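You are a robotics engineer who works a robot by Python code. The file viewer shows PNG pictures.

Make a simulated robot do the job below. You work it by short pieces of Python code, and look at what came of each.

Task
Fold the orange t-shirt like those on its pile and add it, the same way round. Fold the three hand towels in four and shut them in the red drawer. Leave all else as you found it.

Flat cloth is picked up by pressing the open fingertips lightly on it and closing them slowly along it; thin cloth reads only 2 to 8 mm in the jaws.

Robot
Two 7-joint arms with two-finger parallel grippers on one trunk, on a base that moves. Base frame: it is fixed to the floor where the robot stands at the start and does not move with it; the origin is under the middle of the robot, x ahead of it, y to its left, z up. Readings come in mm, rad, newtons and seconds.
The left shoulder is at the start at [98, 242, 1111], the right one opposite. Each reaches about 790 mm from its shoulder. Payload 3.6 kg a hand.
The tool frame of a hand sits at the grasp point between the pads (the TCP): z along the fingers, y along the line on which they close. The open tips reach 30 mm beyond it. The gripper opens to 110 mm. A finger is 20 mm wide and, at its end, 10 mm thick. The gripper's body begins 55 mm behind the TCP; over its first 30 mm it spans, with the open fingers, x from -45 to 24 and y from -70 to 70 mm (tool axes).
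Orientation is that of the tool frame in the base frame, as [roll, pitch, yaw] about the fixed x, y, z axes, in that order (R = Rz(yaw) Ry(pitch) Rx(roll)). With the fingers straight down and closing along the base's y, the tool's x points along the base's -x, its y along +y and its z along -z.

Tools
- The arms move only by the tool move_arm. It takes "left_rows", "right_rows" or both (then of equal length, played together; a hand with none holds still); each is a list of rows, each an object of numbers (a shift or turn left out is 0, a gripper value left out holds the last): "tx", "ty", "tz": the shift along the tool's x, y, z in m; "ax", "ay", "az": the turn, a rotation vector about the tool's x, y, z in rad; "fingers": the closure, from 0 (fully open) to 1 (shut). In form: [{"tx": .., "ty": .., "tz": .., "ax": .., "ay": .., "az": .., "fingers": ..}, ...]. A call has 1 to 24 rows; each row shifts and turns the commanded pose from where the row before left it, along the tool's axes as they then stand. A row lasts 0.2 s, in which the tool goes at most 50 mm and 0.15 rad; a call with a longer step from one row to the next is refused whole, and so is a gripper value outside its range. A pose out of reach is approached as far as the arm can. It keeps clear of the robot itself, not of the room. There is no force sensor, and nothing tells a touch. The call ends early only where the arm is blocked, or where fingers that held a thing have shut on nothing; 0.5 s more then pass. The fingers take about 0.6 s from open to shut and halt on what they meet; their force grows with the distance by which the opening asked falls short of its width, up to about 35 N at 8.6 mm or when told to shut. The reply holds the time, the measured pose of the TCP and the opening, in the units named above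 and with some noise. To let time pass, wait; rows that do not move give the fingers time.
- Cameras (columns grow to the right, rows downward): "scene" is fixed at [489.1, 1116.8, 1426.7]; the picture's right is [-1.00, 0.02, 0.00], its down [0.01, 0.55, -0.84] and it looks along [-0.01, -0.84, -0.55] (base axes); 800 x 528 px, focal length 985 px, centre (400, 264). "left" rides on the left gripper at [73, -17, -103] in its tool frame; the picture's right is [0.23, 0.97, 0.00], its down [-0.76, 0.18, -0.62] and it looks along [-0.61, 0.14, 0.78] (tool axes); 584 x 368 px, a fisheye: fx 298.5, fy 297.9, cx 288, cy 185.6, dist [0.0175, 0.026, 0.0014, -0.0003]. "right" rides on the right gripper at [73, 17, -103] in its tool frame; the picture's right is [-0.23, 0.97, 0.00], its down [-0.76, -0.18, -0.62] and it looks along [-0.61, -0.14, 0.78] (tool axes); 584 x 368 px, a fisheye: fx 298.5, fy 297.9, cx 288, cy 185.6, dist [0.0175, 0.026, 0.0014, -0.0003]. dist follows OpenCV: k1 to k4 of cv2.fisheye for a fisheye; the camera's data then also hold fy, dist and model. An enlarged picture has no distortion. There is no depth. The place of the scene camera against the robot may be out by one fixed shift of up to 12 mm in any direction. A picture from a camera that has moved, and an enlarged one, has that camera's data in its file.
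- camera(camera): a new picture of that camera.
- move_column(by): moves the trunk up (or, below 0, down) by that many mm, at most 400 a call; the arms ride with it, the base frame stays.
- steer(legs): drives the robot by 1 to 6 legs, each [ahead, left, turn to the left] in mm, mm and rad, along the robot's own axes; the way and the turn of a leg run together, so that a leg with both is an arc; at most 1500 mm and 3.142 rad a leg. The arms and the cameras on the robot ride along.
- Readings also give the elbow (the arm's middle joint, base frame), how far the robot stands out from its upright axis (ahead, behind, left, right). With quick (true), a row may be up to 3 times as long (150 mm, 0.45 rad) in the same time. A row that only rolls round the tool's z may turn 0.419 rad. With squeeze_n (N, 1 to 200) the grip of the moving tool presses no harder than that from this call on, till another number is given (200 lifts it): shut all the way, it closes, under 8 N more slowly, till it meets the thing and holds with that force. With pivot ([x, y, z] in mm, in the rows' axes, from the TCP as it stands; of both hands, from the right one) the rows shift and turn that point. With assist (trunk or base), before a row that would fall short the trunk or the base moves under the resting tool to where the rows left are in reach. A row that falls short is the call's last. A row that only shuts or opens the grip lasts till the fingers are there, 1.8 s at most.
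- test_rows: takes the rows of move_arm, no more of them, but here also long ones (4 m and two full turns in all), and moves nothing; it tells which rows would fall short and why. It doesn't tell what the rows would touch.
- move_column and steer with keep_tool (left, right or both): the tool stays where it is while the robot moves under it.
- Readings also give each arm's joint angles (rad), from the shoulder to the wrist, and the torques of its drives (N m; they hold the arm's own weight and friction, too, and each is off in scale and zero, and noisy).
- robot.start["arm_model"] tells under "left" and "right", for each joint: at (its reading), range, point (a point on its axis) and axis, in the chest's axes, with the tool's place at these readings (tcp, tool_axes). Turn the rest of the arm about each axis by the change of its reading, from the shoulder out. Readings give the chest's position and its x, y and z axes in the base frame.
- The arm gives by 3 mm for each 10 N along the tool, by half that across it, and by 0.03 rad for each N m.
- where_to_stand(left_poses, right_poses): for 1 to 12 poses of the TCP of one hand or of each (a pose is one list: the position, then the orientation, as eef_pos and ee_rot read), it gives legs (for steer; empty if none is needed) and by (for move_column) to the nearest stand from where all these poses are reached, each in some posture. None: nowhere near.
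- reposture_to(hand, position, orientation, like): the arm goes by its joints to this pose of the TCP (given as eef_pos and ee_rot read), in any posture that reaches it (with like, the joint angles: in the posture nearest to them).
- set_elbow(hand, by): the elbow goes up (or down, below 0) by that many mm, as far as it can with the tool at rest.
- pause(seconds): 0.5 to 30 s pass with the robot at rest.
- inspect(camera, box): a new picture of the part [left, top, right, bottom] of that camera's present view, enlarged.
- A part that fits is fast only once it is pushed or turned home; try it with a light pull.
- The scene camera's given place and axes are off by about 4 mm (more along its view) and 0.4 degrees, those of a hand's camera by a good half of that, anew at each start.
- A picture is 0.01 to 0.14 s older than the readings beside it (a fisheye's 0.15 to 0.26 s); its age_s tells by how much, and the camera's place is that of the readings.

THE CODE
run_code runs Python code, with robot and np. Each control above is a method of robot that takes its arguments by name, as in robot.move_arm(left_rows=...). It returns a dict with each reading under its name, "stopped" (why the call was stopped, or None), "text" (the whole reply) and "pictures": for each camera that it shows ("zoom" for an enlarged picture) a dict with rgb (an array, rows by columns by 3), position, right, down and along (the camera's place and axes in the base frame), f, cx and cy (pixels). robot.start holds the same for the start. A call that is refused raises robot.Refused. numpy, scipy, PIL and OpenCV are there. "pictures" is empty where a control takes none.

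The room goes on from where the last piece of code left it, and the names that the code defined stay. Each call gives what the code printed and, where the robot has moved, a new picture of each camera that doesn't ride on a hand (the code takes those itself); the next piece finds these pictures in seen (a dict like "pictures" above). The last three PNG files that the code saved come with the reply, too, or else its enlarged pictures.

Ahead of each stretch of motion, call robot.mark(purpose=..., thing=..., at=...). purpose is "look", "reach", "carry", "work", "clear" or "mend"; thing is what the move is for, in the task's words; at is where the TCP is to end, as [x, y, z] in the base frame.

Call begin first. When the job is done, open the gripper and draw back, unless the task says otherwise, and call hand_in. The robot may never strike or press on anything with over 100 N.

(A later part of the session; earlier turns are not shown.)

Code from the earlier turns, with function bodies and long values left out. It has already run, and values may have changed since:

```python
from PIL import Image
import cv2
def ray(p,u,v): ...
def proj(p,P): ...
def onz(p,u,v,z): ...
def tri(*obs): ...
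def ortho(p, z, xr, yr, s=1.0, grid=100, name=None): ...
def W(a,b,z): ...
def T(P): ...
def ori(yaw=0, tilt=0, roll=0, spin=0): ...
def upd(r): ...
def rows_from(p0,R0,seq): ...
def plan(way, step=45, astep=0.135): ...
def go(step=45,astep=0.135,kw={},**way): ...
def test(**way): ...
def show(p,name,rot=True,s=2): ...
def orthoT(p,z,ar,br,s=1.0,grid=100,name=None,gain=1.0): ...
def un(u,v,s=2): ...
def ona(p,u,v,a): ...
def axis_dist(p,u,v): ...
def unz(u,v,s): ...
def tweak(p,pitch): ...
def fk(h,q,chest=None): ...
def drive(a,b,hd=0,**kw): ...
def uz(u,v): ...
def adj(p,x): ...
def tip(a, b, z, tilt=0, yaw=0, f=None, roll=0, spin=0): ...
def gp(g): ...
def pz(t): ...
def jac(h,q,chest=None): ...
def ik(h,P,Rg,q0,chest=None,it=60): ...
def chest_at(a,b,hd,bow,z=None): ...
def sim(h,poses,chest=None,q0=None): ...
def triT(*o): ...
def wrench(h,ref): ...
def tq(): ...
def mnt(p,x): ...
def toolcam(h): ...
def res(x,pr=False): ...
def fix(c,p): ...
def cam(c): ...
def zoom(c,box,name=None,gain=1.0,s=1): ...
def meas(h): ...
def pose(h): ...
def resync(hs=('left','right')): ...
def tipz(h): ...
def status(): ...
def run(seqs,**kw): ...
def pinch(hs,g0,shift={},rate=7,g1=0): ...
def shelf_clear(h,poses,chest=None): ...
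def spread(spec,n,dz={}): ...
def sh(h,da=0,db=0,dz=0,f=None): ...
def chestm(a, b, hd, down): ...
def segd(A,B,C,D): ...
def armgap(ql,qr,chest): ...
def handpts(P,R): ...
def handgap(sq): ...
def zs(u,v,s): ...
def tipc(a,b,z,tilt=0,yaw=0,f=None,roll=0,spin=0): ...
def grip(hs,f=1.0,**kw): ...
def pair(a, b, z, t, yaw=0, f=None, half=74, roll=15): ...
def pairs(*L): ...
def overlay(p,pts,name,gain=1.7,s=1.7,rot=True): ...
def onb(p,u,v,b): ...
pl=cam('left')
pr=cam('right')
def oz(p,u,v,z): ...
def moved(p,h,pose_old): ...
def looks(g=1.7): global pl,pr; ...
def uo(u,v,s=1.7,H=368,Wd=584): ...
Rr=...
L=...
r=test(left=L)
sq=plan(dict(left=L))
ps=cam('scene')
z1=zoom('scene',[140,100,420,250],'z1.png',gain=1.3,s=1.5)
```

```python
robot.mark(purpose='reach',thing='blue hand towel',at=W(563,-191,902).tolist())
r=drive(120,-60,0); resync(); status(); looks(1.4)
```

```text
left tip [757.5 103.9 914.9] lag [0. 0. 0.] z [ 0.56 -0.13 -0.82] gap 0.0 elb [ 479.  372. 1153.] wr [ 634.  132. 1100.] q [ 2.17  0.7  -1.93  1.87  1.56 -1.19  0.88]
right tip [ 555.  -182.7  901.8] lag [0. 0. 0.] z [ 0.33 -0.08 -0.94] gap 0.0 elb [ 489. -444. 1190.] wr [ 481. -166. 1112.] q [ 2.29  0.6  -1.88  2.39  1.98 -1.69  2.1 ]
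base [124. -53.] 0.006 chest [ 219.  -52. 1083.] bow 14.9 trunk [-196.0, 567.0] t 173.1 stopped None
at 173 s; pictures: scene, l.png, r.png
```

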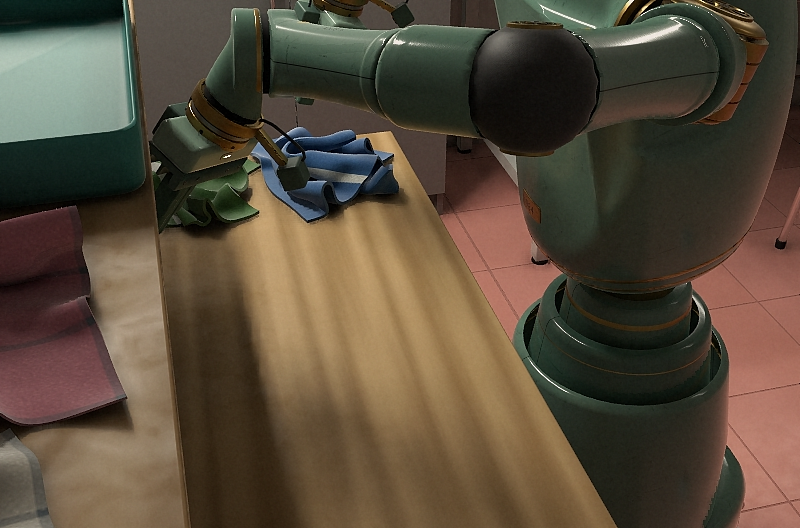

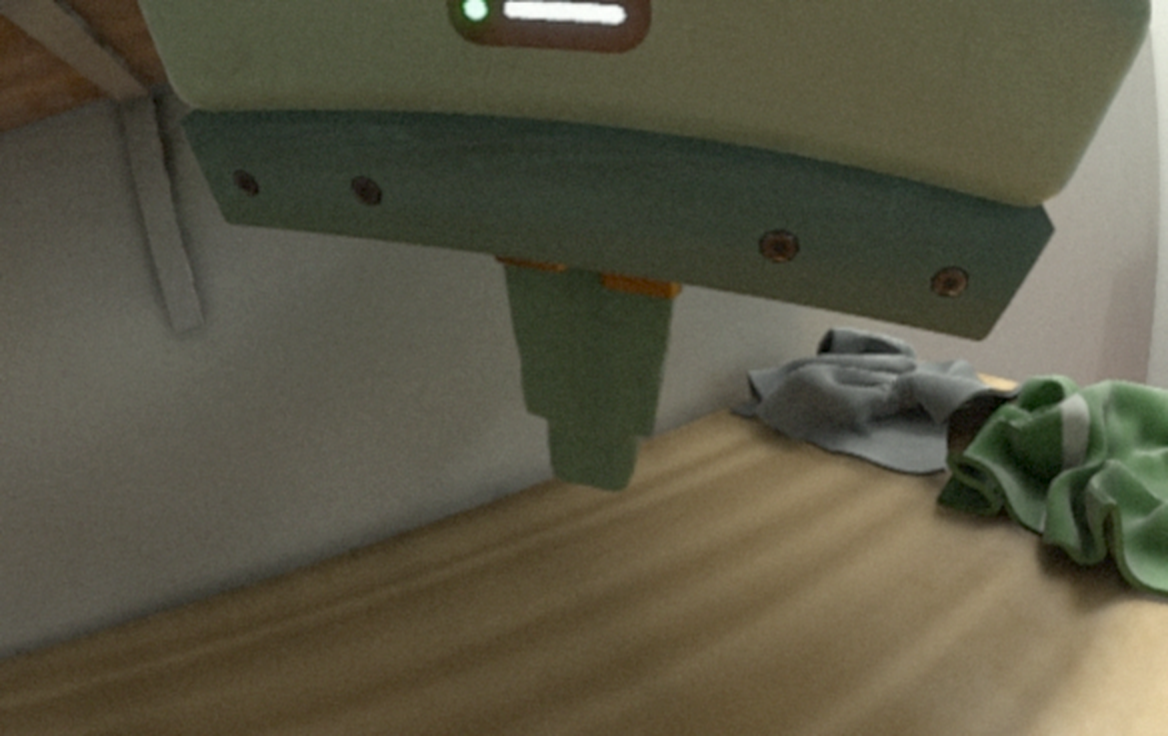

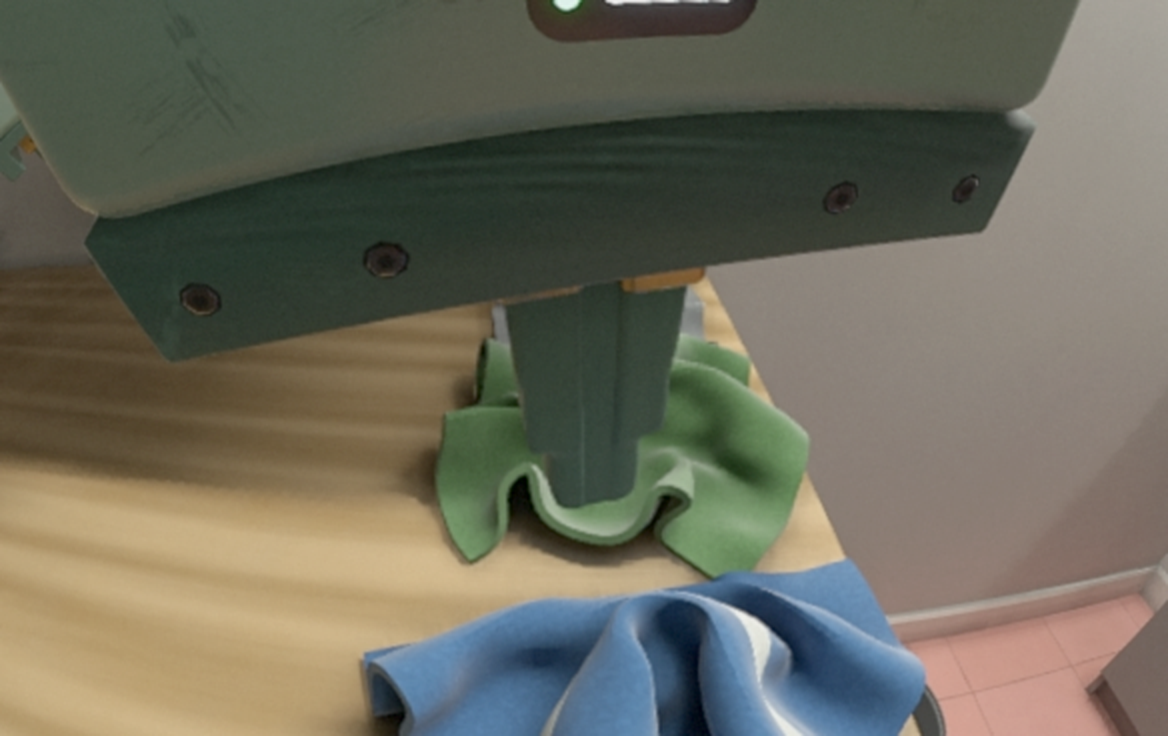

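```python
zr=zoom('right',[100,0,420,220],'zr.png',gain=1.2,s=2); print(zr['rgb'].shape)
print('C2',triT((pr,*un(850,562)),(z1,*zs(447,266,1.5))),oz(pr,*un(850,562),781),oz(z1,*zs(447,266,1.5),781))
print('C1',triT((pr,*un(365,655)),(z1,*zs(718,591,1.5))),oz(pr,*un(365,655),781),oz(z1,*zs(718,591,1.5),781))
print('G1',triT((pr,*un(472,560)),(z1,*zs(511,550,1.5))),oz(pr,*un(472,560),783),oz(z1,*zs(511,550,1.5),783))
print('G2',triT((pr,*un(714,578)),(z1,*zs(516,351,1.5))),oz(pr,*un(714,578),781),oz(z1,*zs(516,351,1.5),781))
s0=fix('scene',dict(robot.start['pictures']['scene']))
a=orthoT(s0,785,(380,700),(-380,-40),s=1.8,grid=50); b=orthoT(pr,783,(380,700),(-380,-40),s=1.8,grid=50)
Image.fromarray(np.hstack([a,b])).save('o.png')
z2=zoom('scene',[235,105,415,235],'z2.png',gain=1.3,s=1.5)
```

```text
(584, 584, 3)
C2 (array([ 622.8, -330.4,  778.8]), [1.5, 1.5]) [ 619. -328.  781.] [ 624. -329.  781.]
C1 (array([571.4, -97.2, 779.4]), [1.2, 1.2]) [569. -97. 781.] [573. -96. 781.]
G1 (array([ 628.1, -137.7,  778.8]), [0.5, 0.5]) [ 624. -138.  783.] [ 629. -131.  783.]
G2 (array([ 610.7, -250.8,  786.7]), [0.1, 0.1]) [ 615. -253.  781.] [ 610. -262.  781.]
at 173 s; pictures: zr.png, o.png, z2.png
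```

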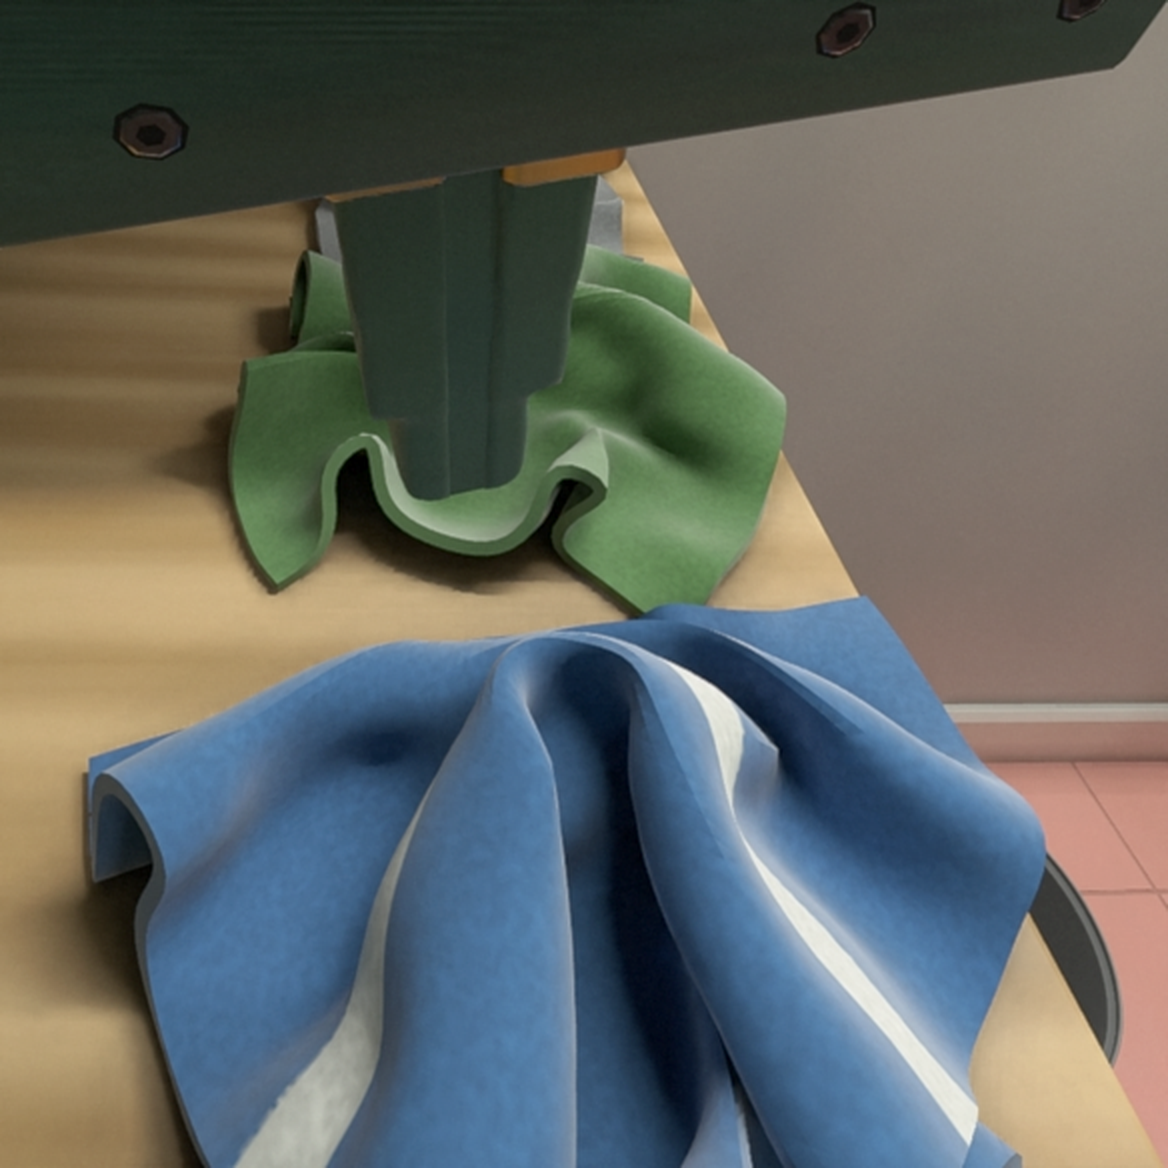

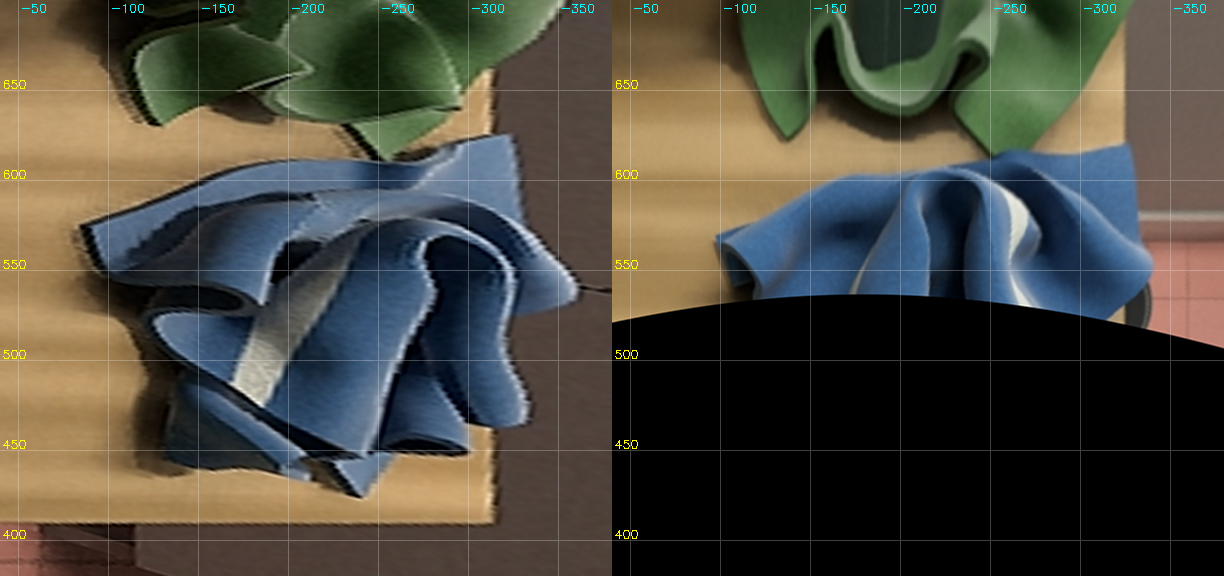

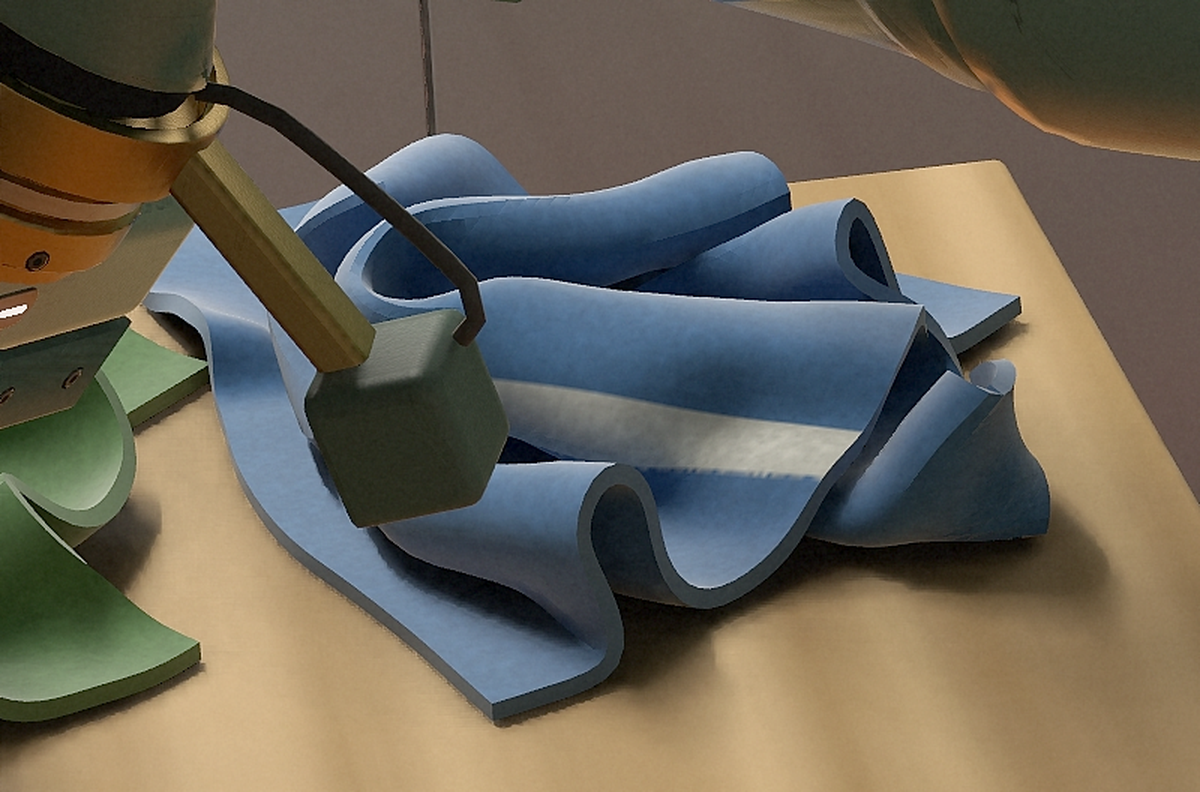

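```python
L=[tipc(600,-60,890,5,yaw=20,spin=80,f=gp(13)),tipc(572,-115,835,-8,yaw=23,spin=90)]
Rr=[tipc(590,-285,885,5,yaw=6,spin=-75,f=gp(36)),tipc(598,-308,835,0,yaw=8,spin=-90)]
r=test(left=L,right=Rr); sq=plan(dict(left=L,right=Rr))
print(shelf_clear('left',sq['left']),shelf_clear('right',sq['right']),handgap(sq))
sim('left',L);sim('right',Rr)
if 'every row' in r['text']:
    robot.mark(purpose='reach',thing='blue hand towel',at=W(572,-115,835).tolist())
    go(left=L,right=Rr)
    status(); looks(1.4)
```

```text
every row is in reach
(103, 0) (159, 0) [172, 162, 152, 143, 135, 126, 118, 111, 105, 100, 98, 96, 96]
left [598. -61. 920.] err 0 worst 0 q [ 2.23  0.13 -1.91  1.74  2.29 -1.51  0.89] elb [ 528.  206. 1191.] wr [ 582.  -67. 1109.] d 432.0
left [ 576. -113.  865.] err 0 worst 0 q [ 2.02  0.02 -1.86  1.56  2.34 -1.48  0.69] elb [ 545.  171. 1127.] wr [ 600. -103. 1053.] d 468.0
right [ 587. -285.  915.] err 0 worst 0 q [ 2.02  1.   -1.7   2.17  2.16 -1.81  0.32] elb [ 430. -540. 1110.] wr [ 571. -287. 1104.] d 333.0
right [ 598. -308.  865.] err 0 worst 0 q [ 1.86  1.01 -1.69  2.06  2.1  -1.79 -0.1 ] elb [ 430. -542. 1080.] wr [ 598. -308. 1055.] d 360.0
left tip [ 571.7 -115.3  834.9] lag [-0.2 -0.3 -0.1] z [-0.13 -0.05 -0.99] gap 13.0 elb [ 546.  171. 1125.] wr [ 600. -103. 1053.] q [ 2.    0.02 -1.85  1.56  2.34 -1.5   0.71]
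right tip [ 598.  -307.7  834.8] lag [-0.   0.3 -0.2] z [ 0. -0. -1.] gap 36.0 elb [ 429. -541. 1081.] wr [ 597. -307. 1056.] q [ 1.86  1.02 -1.69  2.06  2.1  -1.79 -0.1 ]
base [124. -52.] 0.006 chest [ 219.  -51. 1083.] bow 14.9 trunk [-196.0, 567.0] t 176.9 stopped None
at 177 s; pictures: scene, l.png, r.png
```

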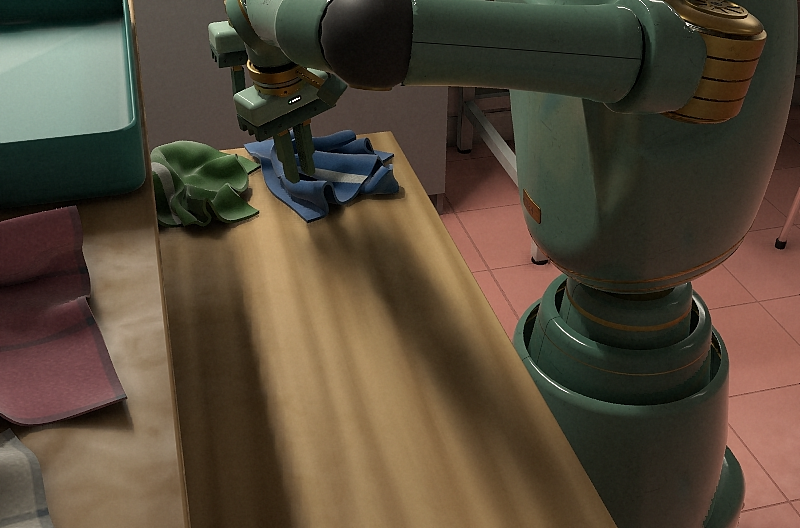

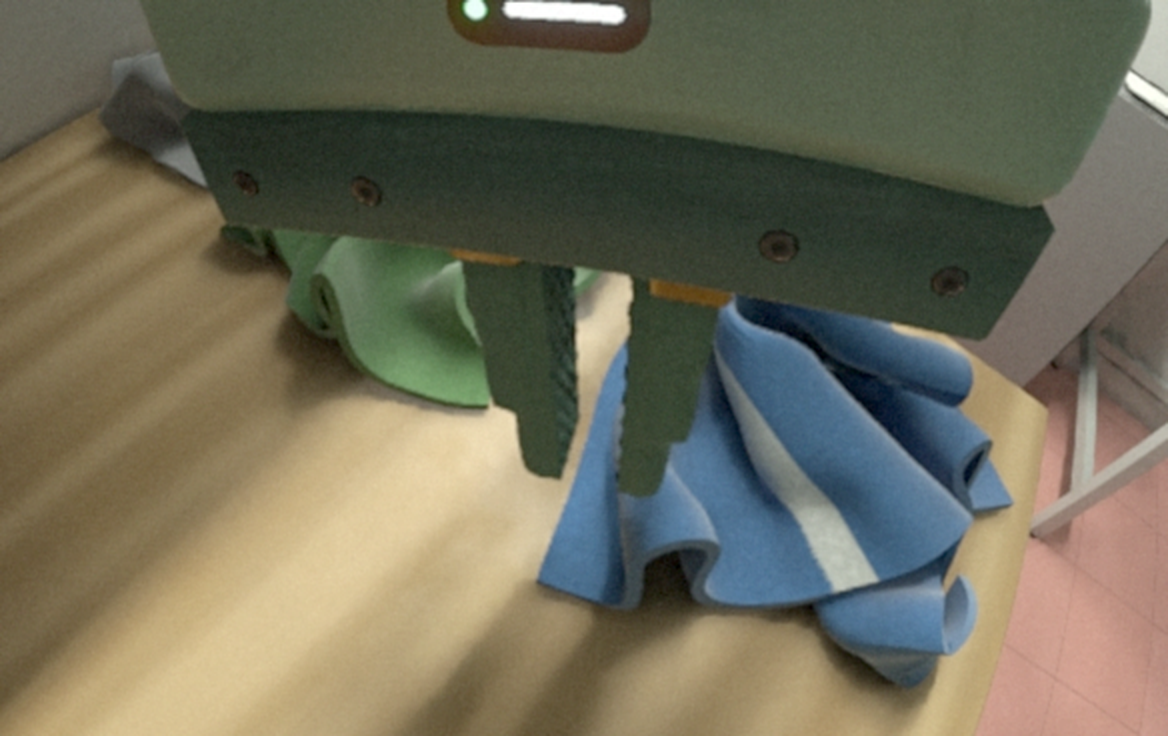

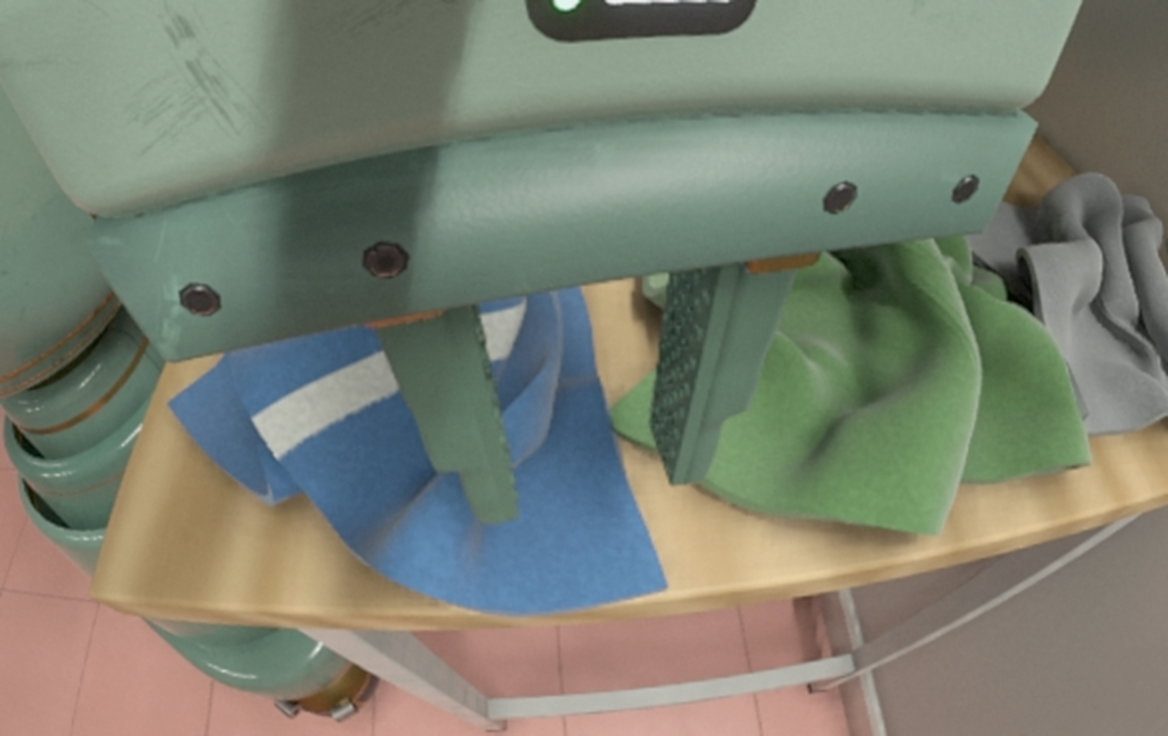

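```python
def foot(im,ar,br,s,a,b,yaw,gap,col=(255,0,0)):
    # footprints of two fingertips, closing along direction yaw (deg from +a)
    n=np.array([np.cos(np.radians(yaw)),np.sin(np.radians(yaw))]);t=np.array([-n[1],n[0]])
    for sg in (1,-1):
        P=[np.array([a,b])+sg*n*x+t*y for x,y in ((gap/2,-10),(gap/2+10,-10),(gap/2+10,10),(gap/2,10))]
        cv2.polylines(im,[np.array([[(br[1]-p[1])*s,(ar[1]-p[0])*s] for p in P]).round().astype(np.int32)],True,col,1)
    return im
ar=(500,660)
a=orthoT(pl,781,ar,(-200,-60),s=4,grid=20,gain=1.3); b=orthoT(pr,781,ar,(-360,-220),s=4,grid=20,gain=1.3)
foot(a,ar,(-200,-60),4,572,-115,23,13); foot(b,ar,(-360,-220),4,598,-308,8,36)
Image.fromarray(np.hstack([a,b])).save('o.png')
```

```text
at 177 s; pictures: o.png
```

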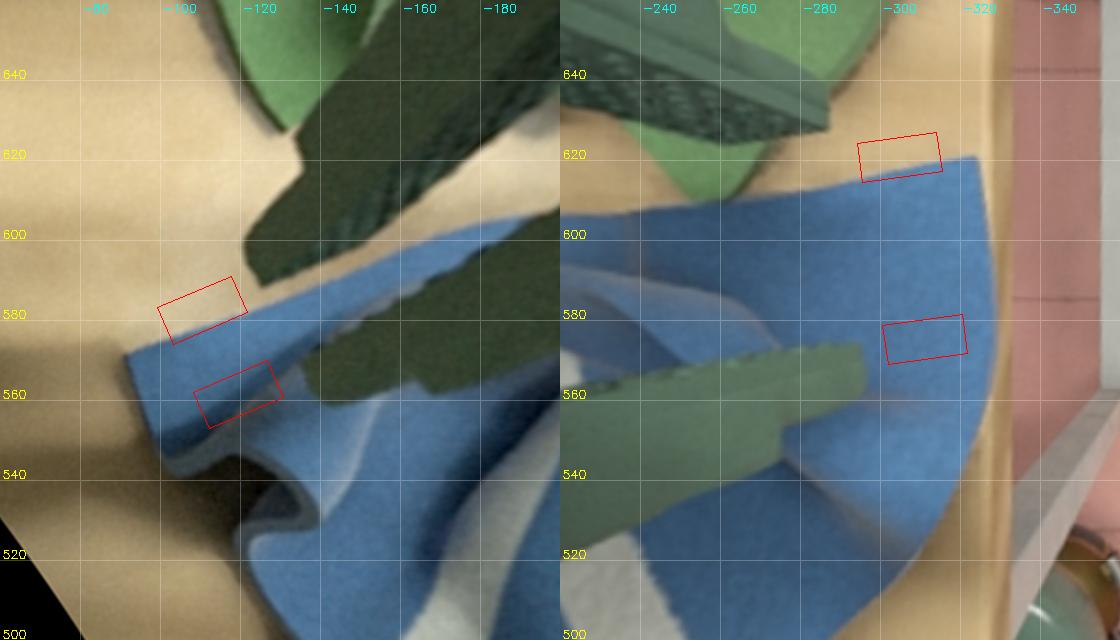

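```python
robot.mark(purpose='reach',thing='blue hand towel',at=W(563.5,-114,786).tolist())
go(left=[tipc(569,-111.5,802,-8,yaw=23,spin=90),tipc(563.5,-114,785,-8,yaw=23,spin=90)],right=[tipc(592,-307,798,0,yaw=8,spin=-90),tipc(592,-307,777.5,0,yaw=8,spin=-90)],step=[35,11])
status(); looks(1.4)
```

```text
left tip [ 563.2 -114.2  785.2] lag [-0.3 -0.2  0.2] z [-0.13 -0.06 -0.99] gap 13.0 elb [ 548.  169. 1093.] wr [ 591. -102. 1003.] q [ 1.91  0.01 -1.9   1.57  2.2  -1.42  0.71]
right tip [ 592.3 -306.5  780.9] lag [0.4 0.5 3.4] z [-0. -0. -1.] gap 36.0 elb [ 430. -541. 1054.] wr [ 592. -306. 1002.] q [ 1.72  1.01 -1.7   2.05  1.93 -1.68 -0.14]
base [124. -52.] 0.006 chest [ 218.  -51. 1083.] bow 14.8 trunk [-196.0, 567.0] t 178.2 stopped None
at 178 s; pictures: scene, l.png, r.png
```

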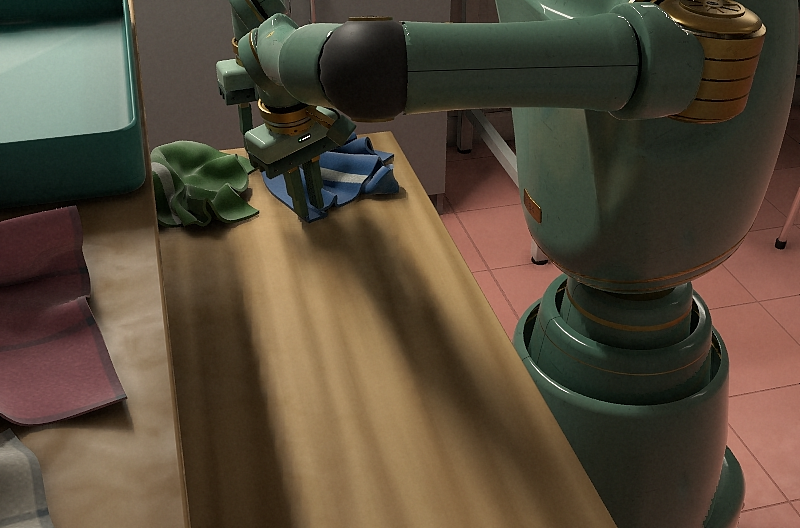

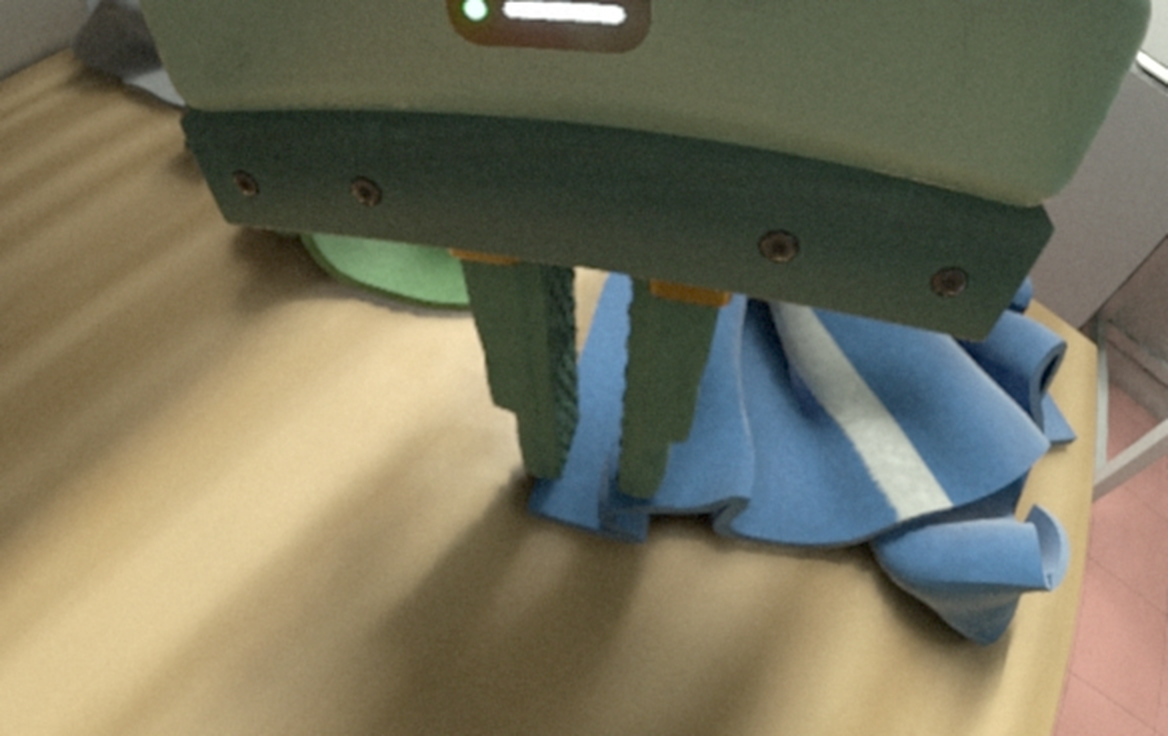

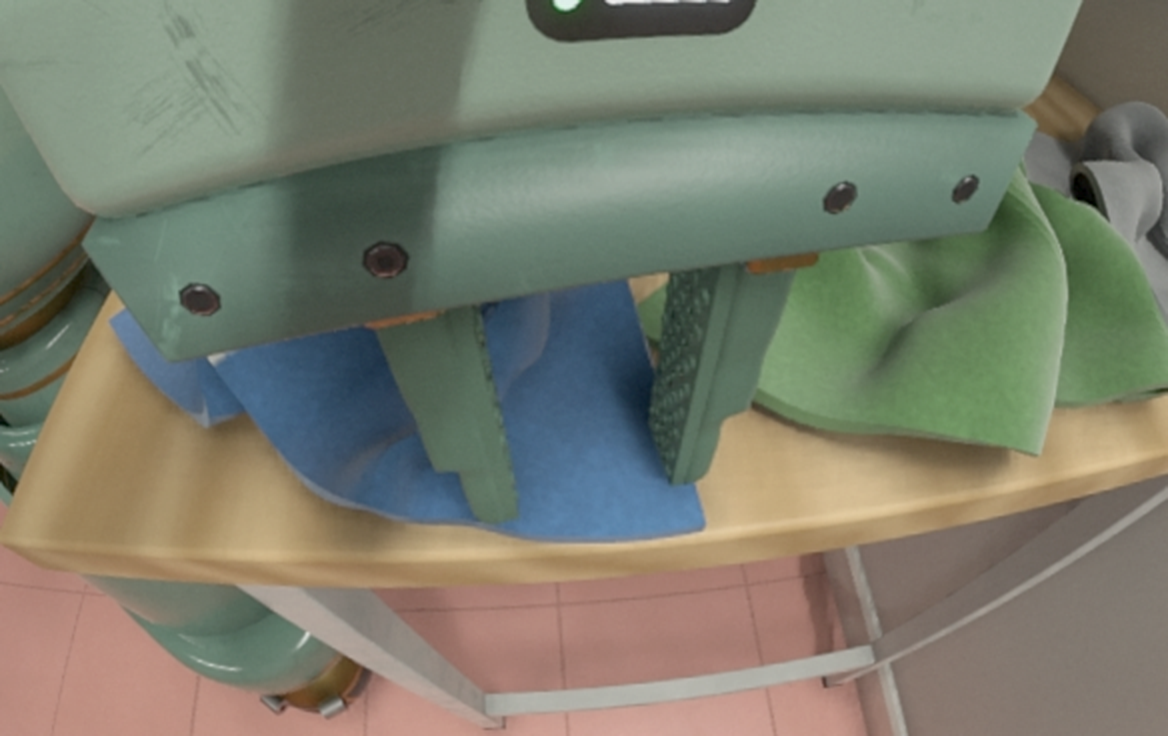

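```python
zl=zoom('left',[210,70,340,160],'zl.png',gain=1.4,s=1.5)
z2=zoom('scene',[275,165,365,235],'z2.png',gain=1.5,s=1.2)
```

```text
at 178 s; pictures: zl.png, z2.png
```

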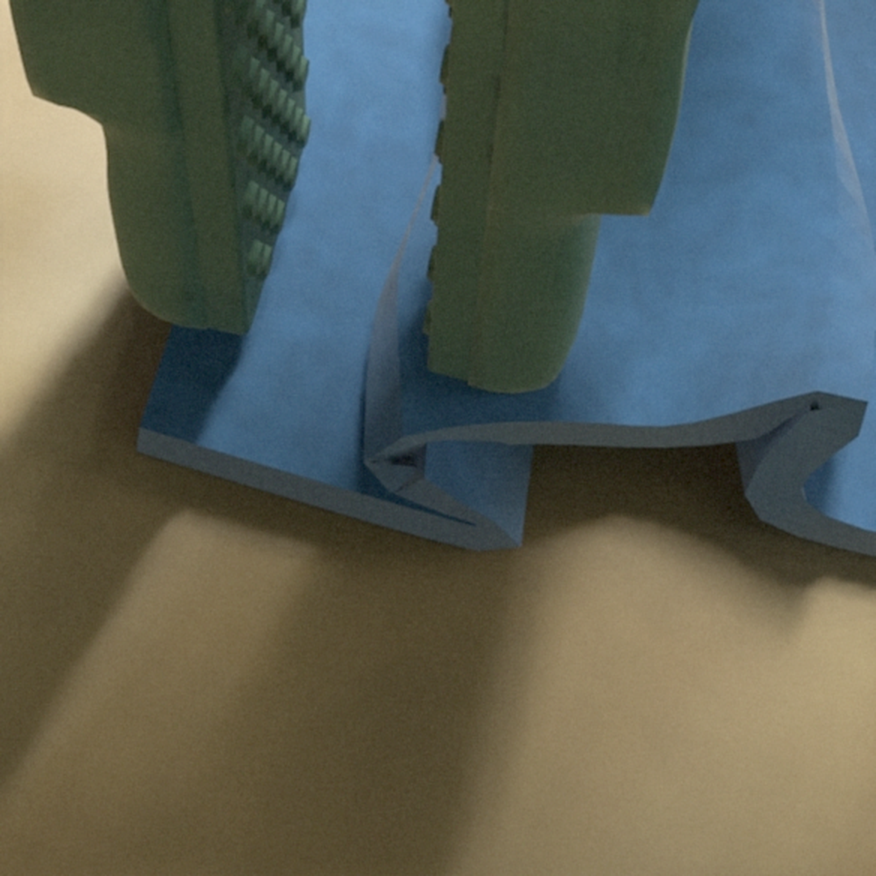

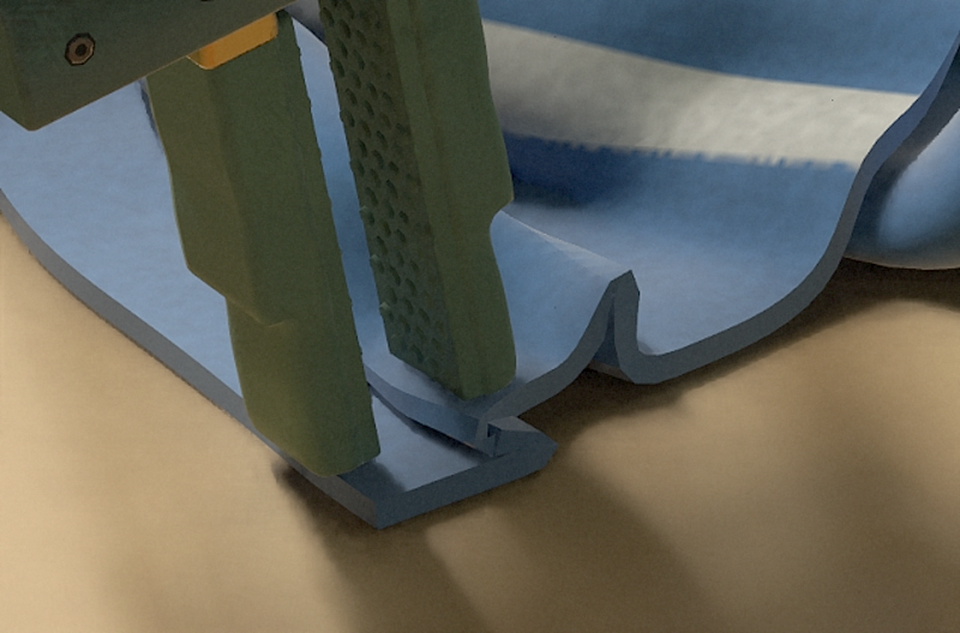

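```python
n23=np.array([np.cos(np.radians(23)),np.sin(np.radians(23))])
robot.mark(purpose='work',thing='blue hand towel',at=W(574,-110,782).tolist())
seq=[tipc(563,-114.2,780.5,-11,yaw=23,spin=90,f=gp(13))]
for j in range(1,5):
    g=13+7*j; c=np.array([563,-114.2])+n23*(2.8*j)
    seq.append(tipc(c[0],c[1],779.3+g/2*np.sin(np.radians(11)),-11,yaw=23,spin=90,f=gp(g)))
run({'left':seq}); status()
zl=zoom('left',[190,50,370,180],'zl.png',gain=1.4,s=1.3)
z2=zoom('scene',[265,165,355,235],'z2.png',gain=1.5,s=1.2)
```

```text
left tip [ 572.2 -110.2  785. ] lag [-1.2 -0.3  1.8] z [-0.17 -0.08 -0.98] gap 40.1 elb [ 549.  178. 1085.] wr [ 610.  -93. 1002.] q [ 1.88  0.04 -1.88  1.52  2.25 -1.44  0.63]
right tip [ 592.3 -306.5  780.9] lag [0.3 0.5 3.4] z [ 0.  0. -1.] gap 35.8 elb [ 430. -541. 1054.] wr [ 592. -306. 1002.] q [ 1.72  1.01 -1.7   2.05  1.93 -1.68 -0.14]
base [124. -52.] 0.006 chest [ 218.  -51. 1083.] bow 14.8 trunk [-196.0, 567.0] t 179.6 stopped None
at 180 s; pictures: scene, zl.png, z2.png
```

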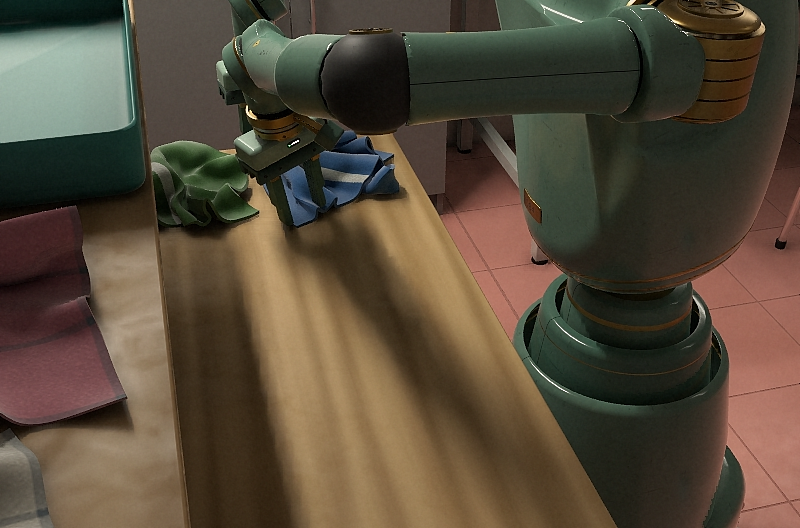

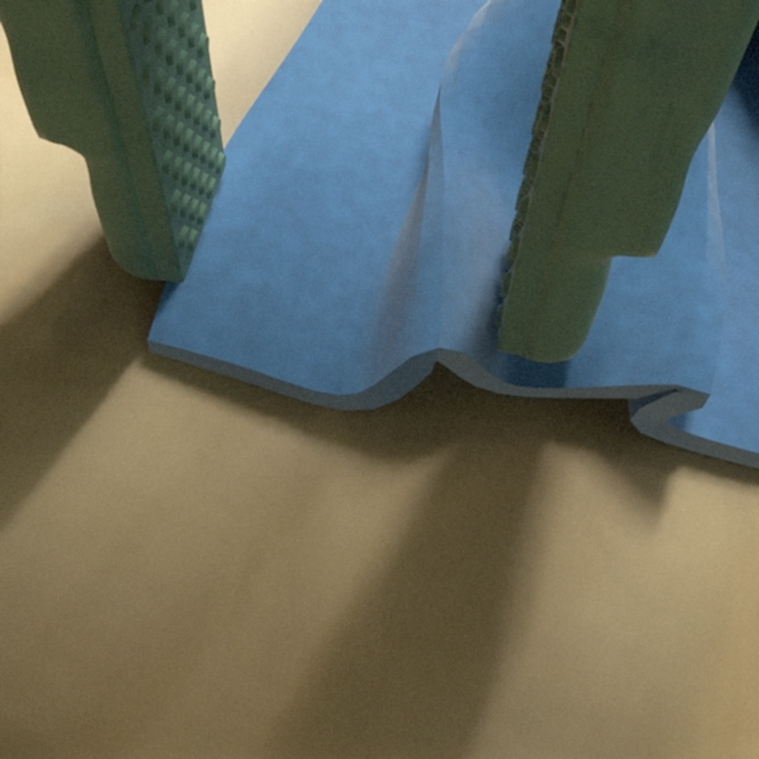

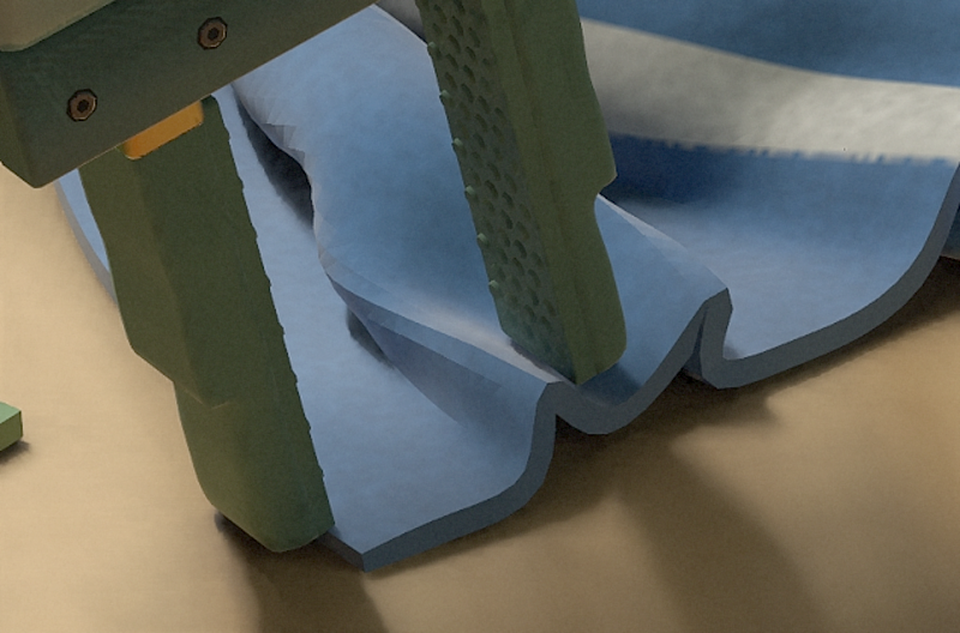

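```python
n8=np.array([np.cos(np.radians(8)),np.sin(np.radians(8))])
robot.mark(purpose='reach',thing='blue hand towel',at=W(565,-113,779).tolist())
sl=[];sr=[];N=6
for j in range(1,N+1):
    s=j/N; g=40*(1-s); t=-11*max(0,1-j/2)
    c=np.array([573,-110])-n23*(10*s)
    sl.append(tipc(c[0],c[1],779+g/2*np.sin(np.radians(-t)),t,yaw=23,spin=90,f=gp(g)))
    c=np.array([592,-307])-n8*(12*s)
    sr.append(tipc(c[0],c[1],778,0,yaw=8,spin=-90,f=gp(36*(1-s))))
sl.append(sl[-1]);sr.append(sr[-1])
run({'left':sl,'right':sr}); status()
zl=zoom('left',[200,50,380,180],'zl.png',gain=1.4,s=1.3)
zr=zoom('right',[200,50,380,180],'zr.png',gain=1.4,s=1.3)
```

```text
left tip [ 564.9 -113.5  782.5] lag [1.  0.4 3.5] z [ 0. -0. -1.] gap 7.2 elb [ 546.  154. 1112.] wr [ 563. -113. 1003.] q [ 1.98 -0.04 -1.96  1.64  2.09 -1.38  0.84]
right tip [ 581.4 -307.2  780.9] lag [1.1 1.4 2.9] z [ 0.01  0.   -1.  ] gap 4.3 elb [ 423. -546. 1054.] wr [ 579. -308. 1002.] q [ 1.72  1.04 -1.7   2.1   1.91 -1.68 -0.11]
base [124. -52.] 0.006 chest [ 219.  -51. 1082.] bow 14.9 trunk [-196.0, 567.0] t 181.3 stopped None
at 181 s; pictures: scene, zl.png, zr.png
```

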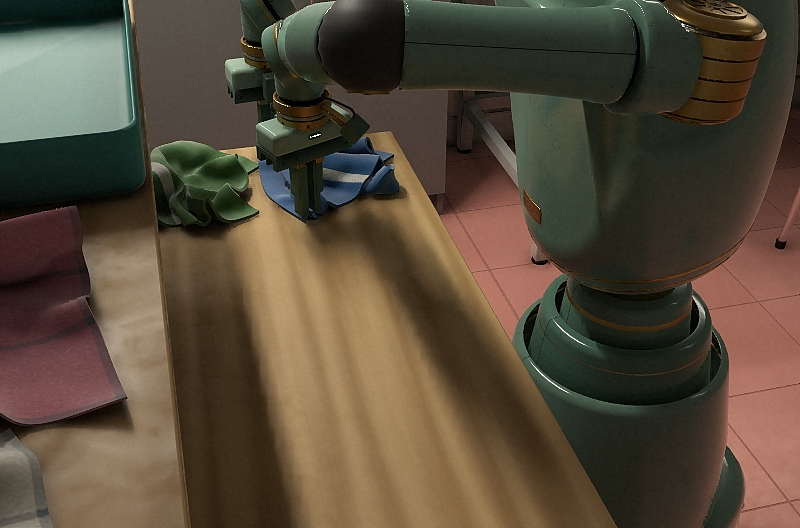

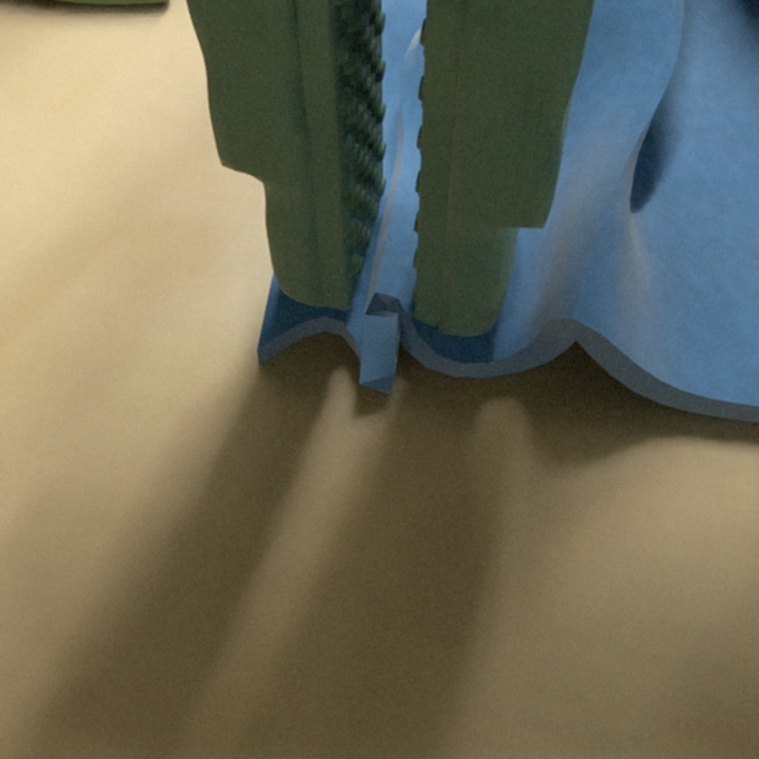

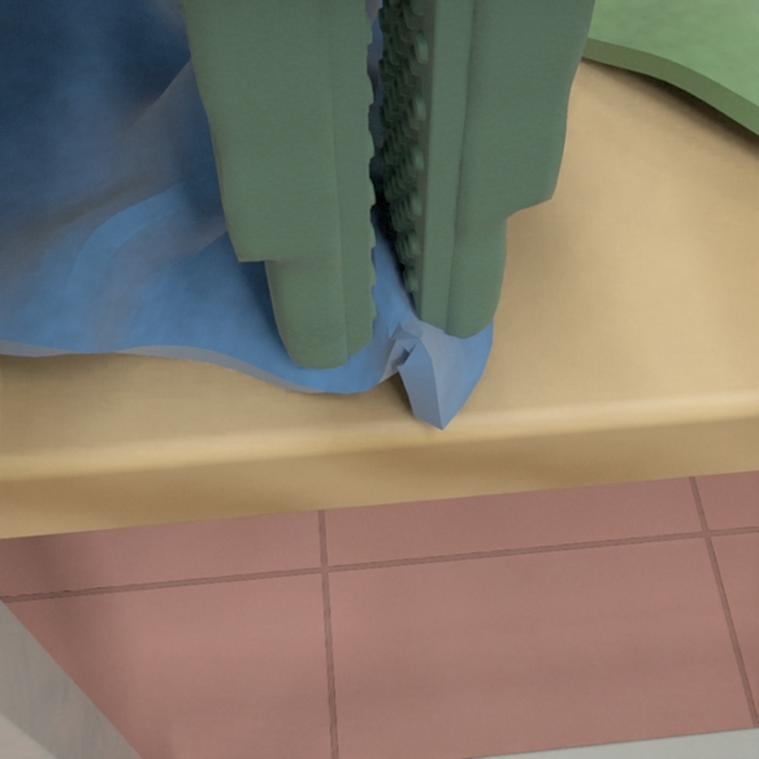

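```python
def tw(a,b,z,t,half=101,yaw=0,f=None,dzl=1.5):
    c,s=np.cos(np.radians(yaw)),np.sin(np.radians(yaw))
    return tipc(a-half*s,b+half*c,z+dzl,t,yaw=yaw,spin=90,f=f),tipc(a+half*s,b-half*c,z,t,yaw=yaw,spin=-90,f=f)
def tws(*L,**k):
    P=[tw(*x,**k) for x in L];return dict(left=[p[0] for p in P],right=[p[1] for p in P])
w=tws((568,-205,830,3,99,4),(560,-165,915,12,100,2),(574,-52,985,22,101,0))
r=test(**w); sq=plan(w); print(shelf_clear('left',sq['left']),shelf_clear('right',sq['right']))
if 'every row' in r['text']:
    robot.mark(purpose='carry',thing='blue hand towel',at=W(574,49,985).tolist())
    go(**w,step=[25,35,40]); status(); looks(1.4)
```

```text
every row is in reach
(201, 0) (193, 0)
left tip [573.6  49.3 986.3] lag [-0.4  0.3 -0.2] z [ 0.38 -0.   -0.93] gap 3.4 elb [ 464.  334. 1238.] wr [ 490.   49. 1191.] q [ 2.46  0.56 -1.79  2.25  2.18 -1.64  0.57]
right tip [ 573.8 -152.4  985.3] lag [-0.1  0.7  0.3] z [ 0.37 -0.   -0.93] gap 4.1 elb [ 488. -441. 1197.] wr [ 491. -153. 1190.] q [ 2.28  0.6  -1.61  2.26  2.22 -1.87  0.7 ]
base [124. -52.] 0.006 chest [ 219.  -51. 1082.] bow 14.9 trunk [-196.0, 567.0] t 183.8 stopped None
at 184 s; pictures: scene, l.png, r.png
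```

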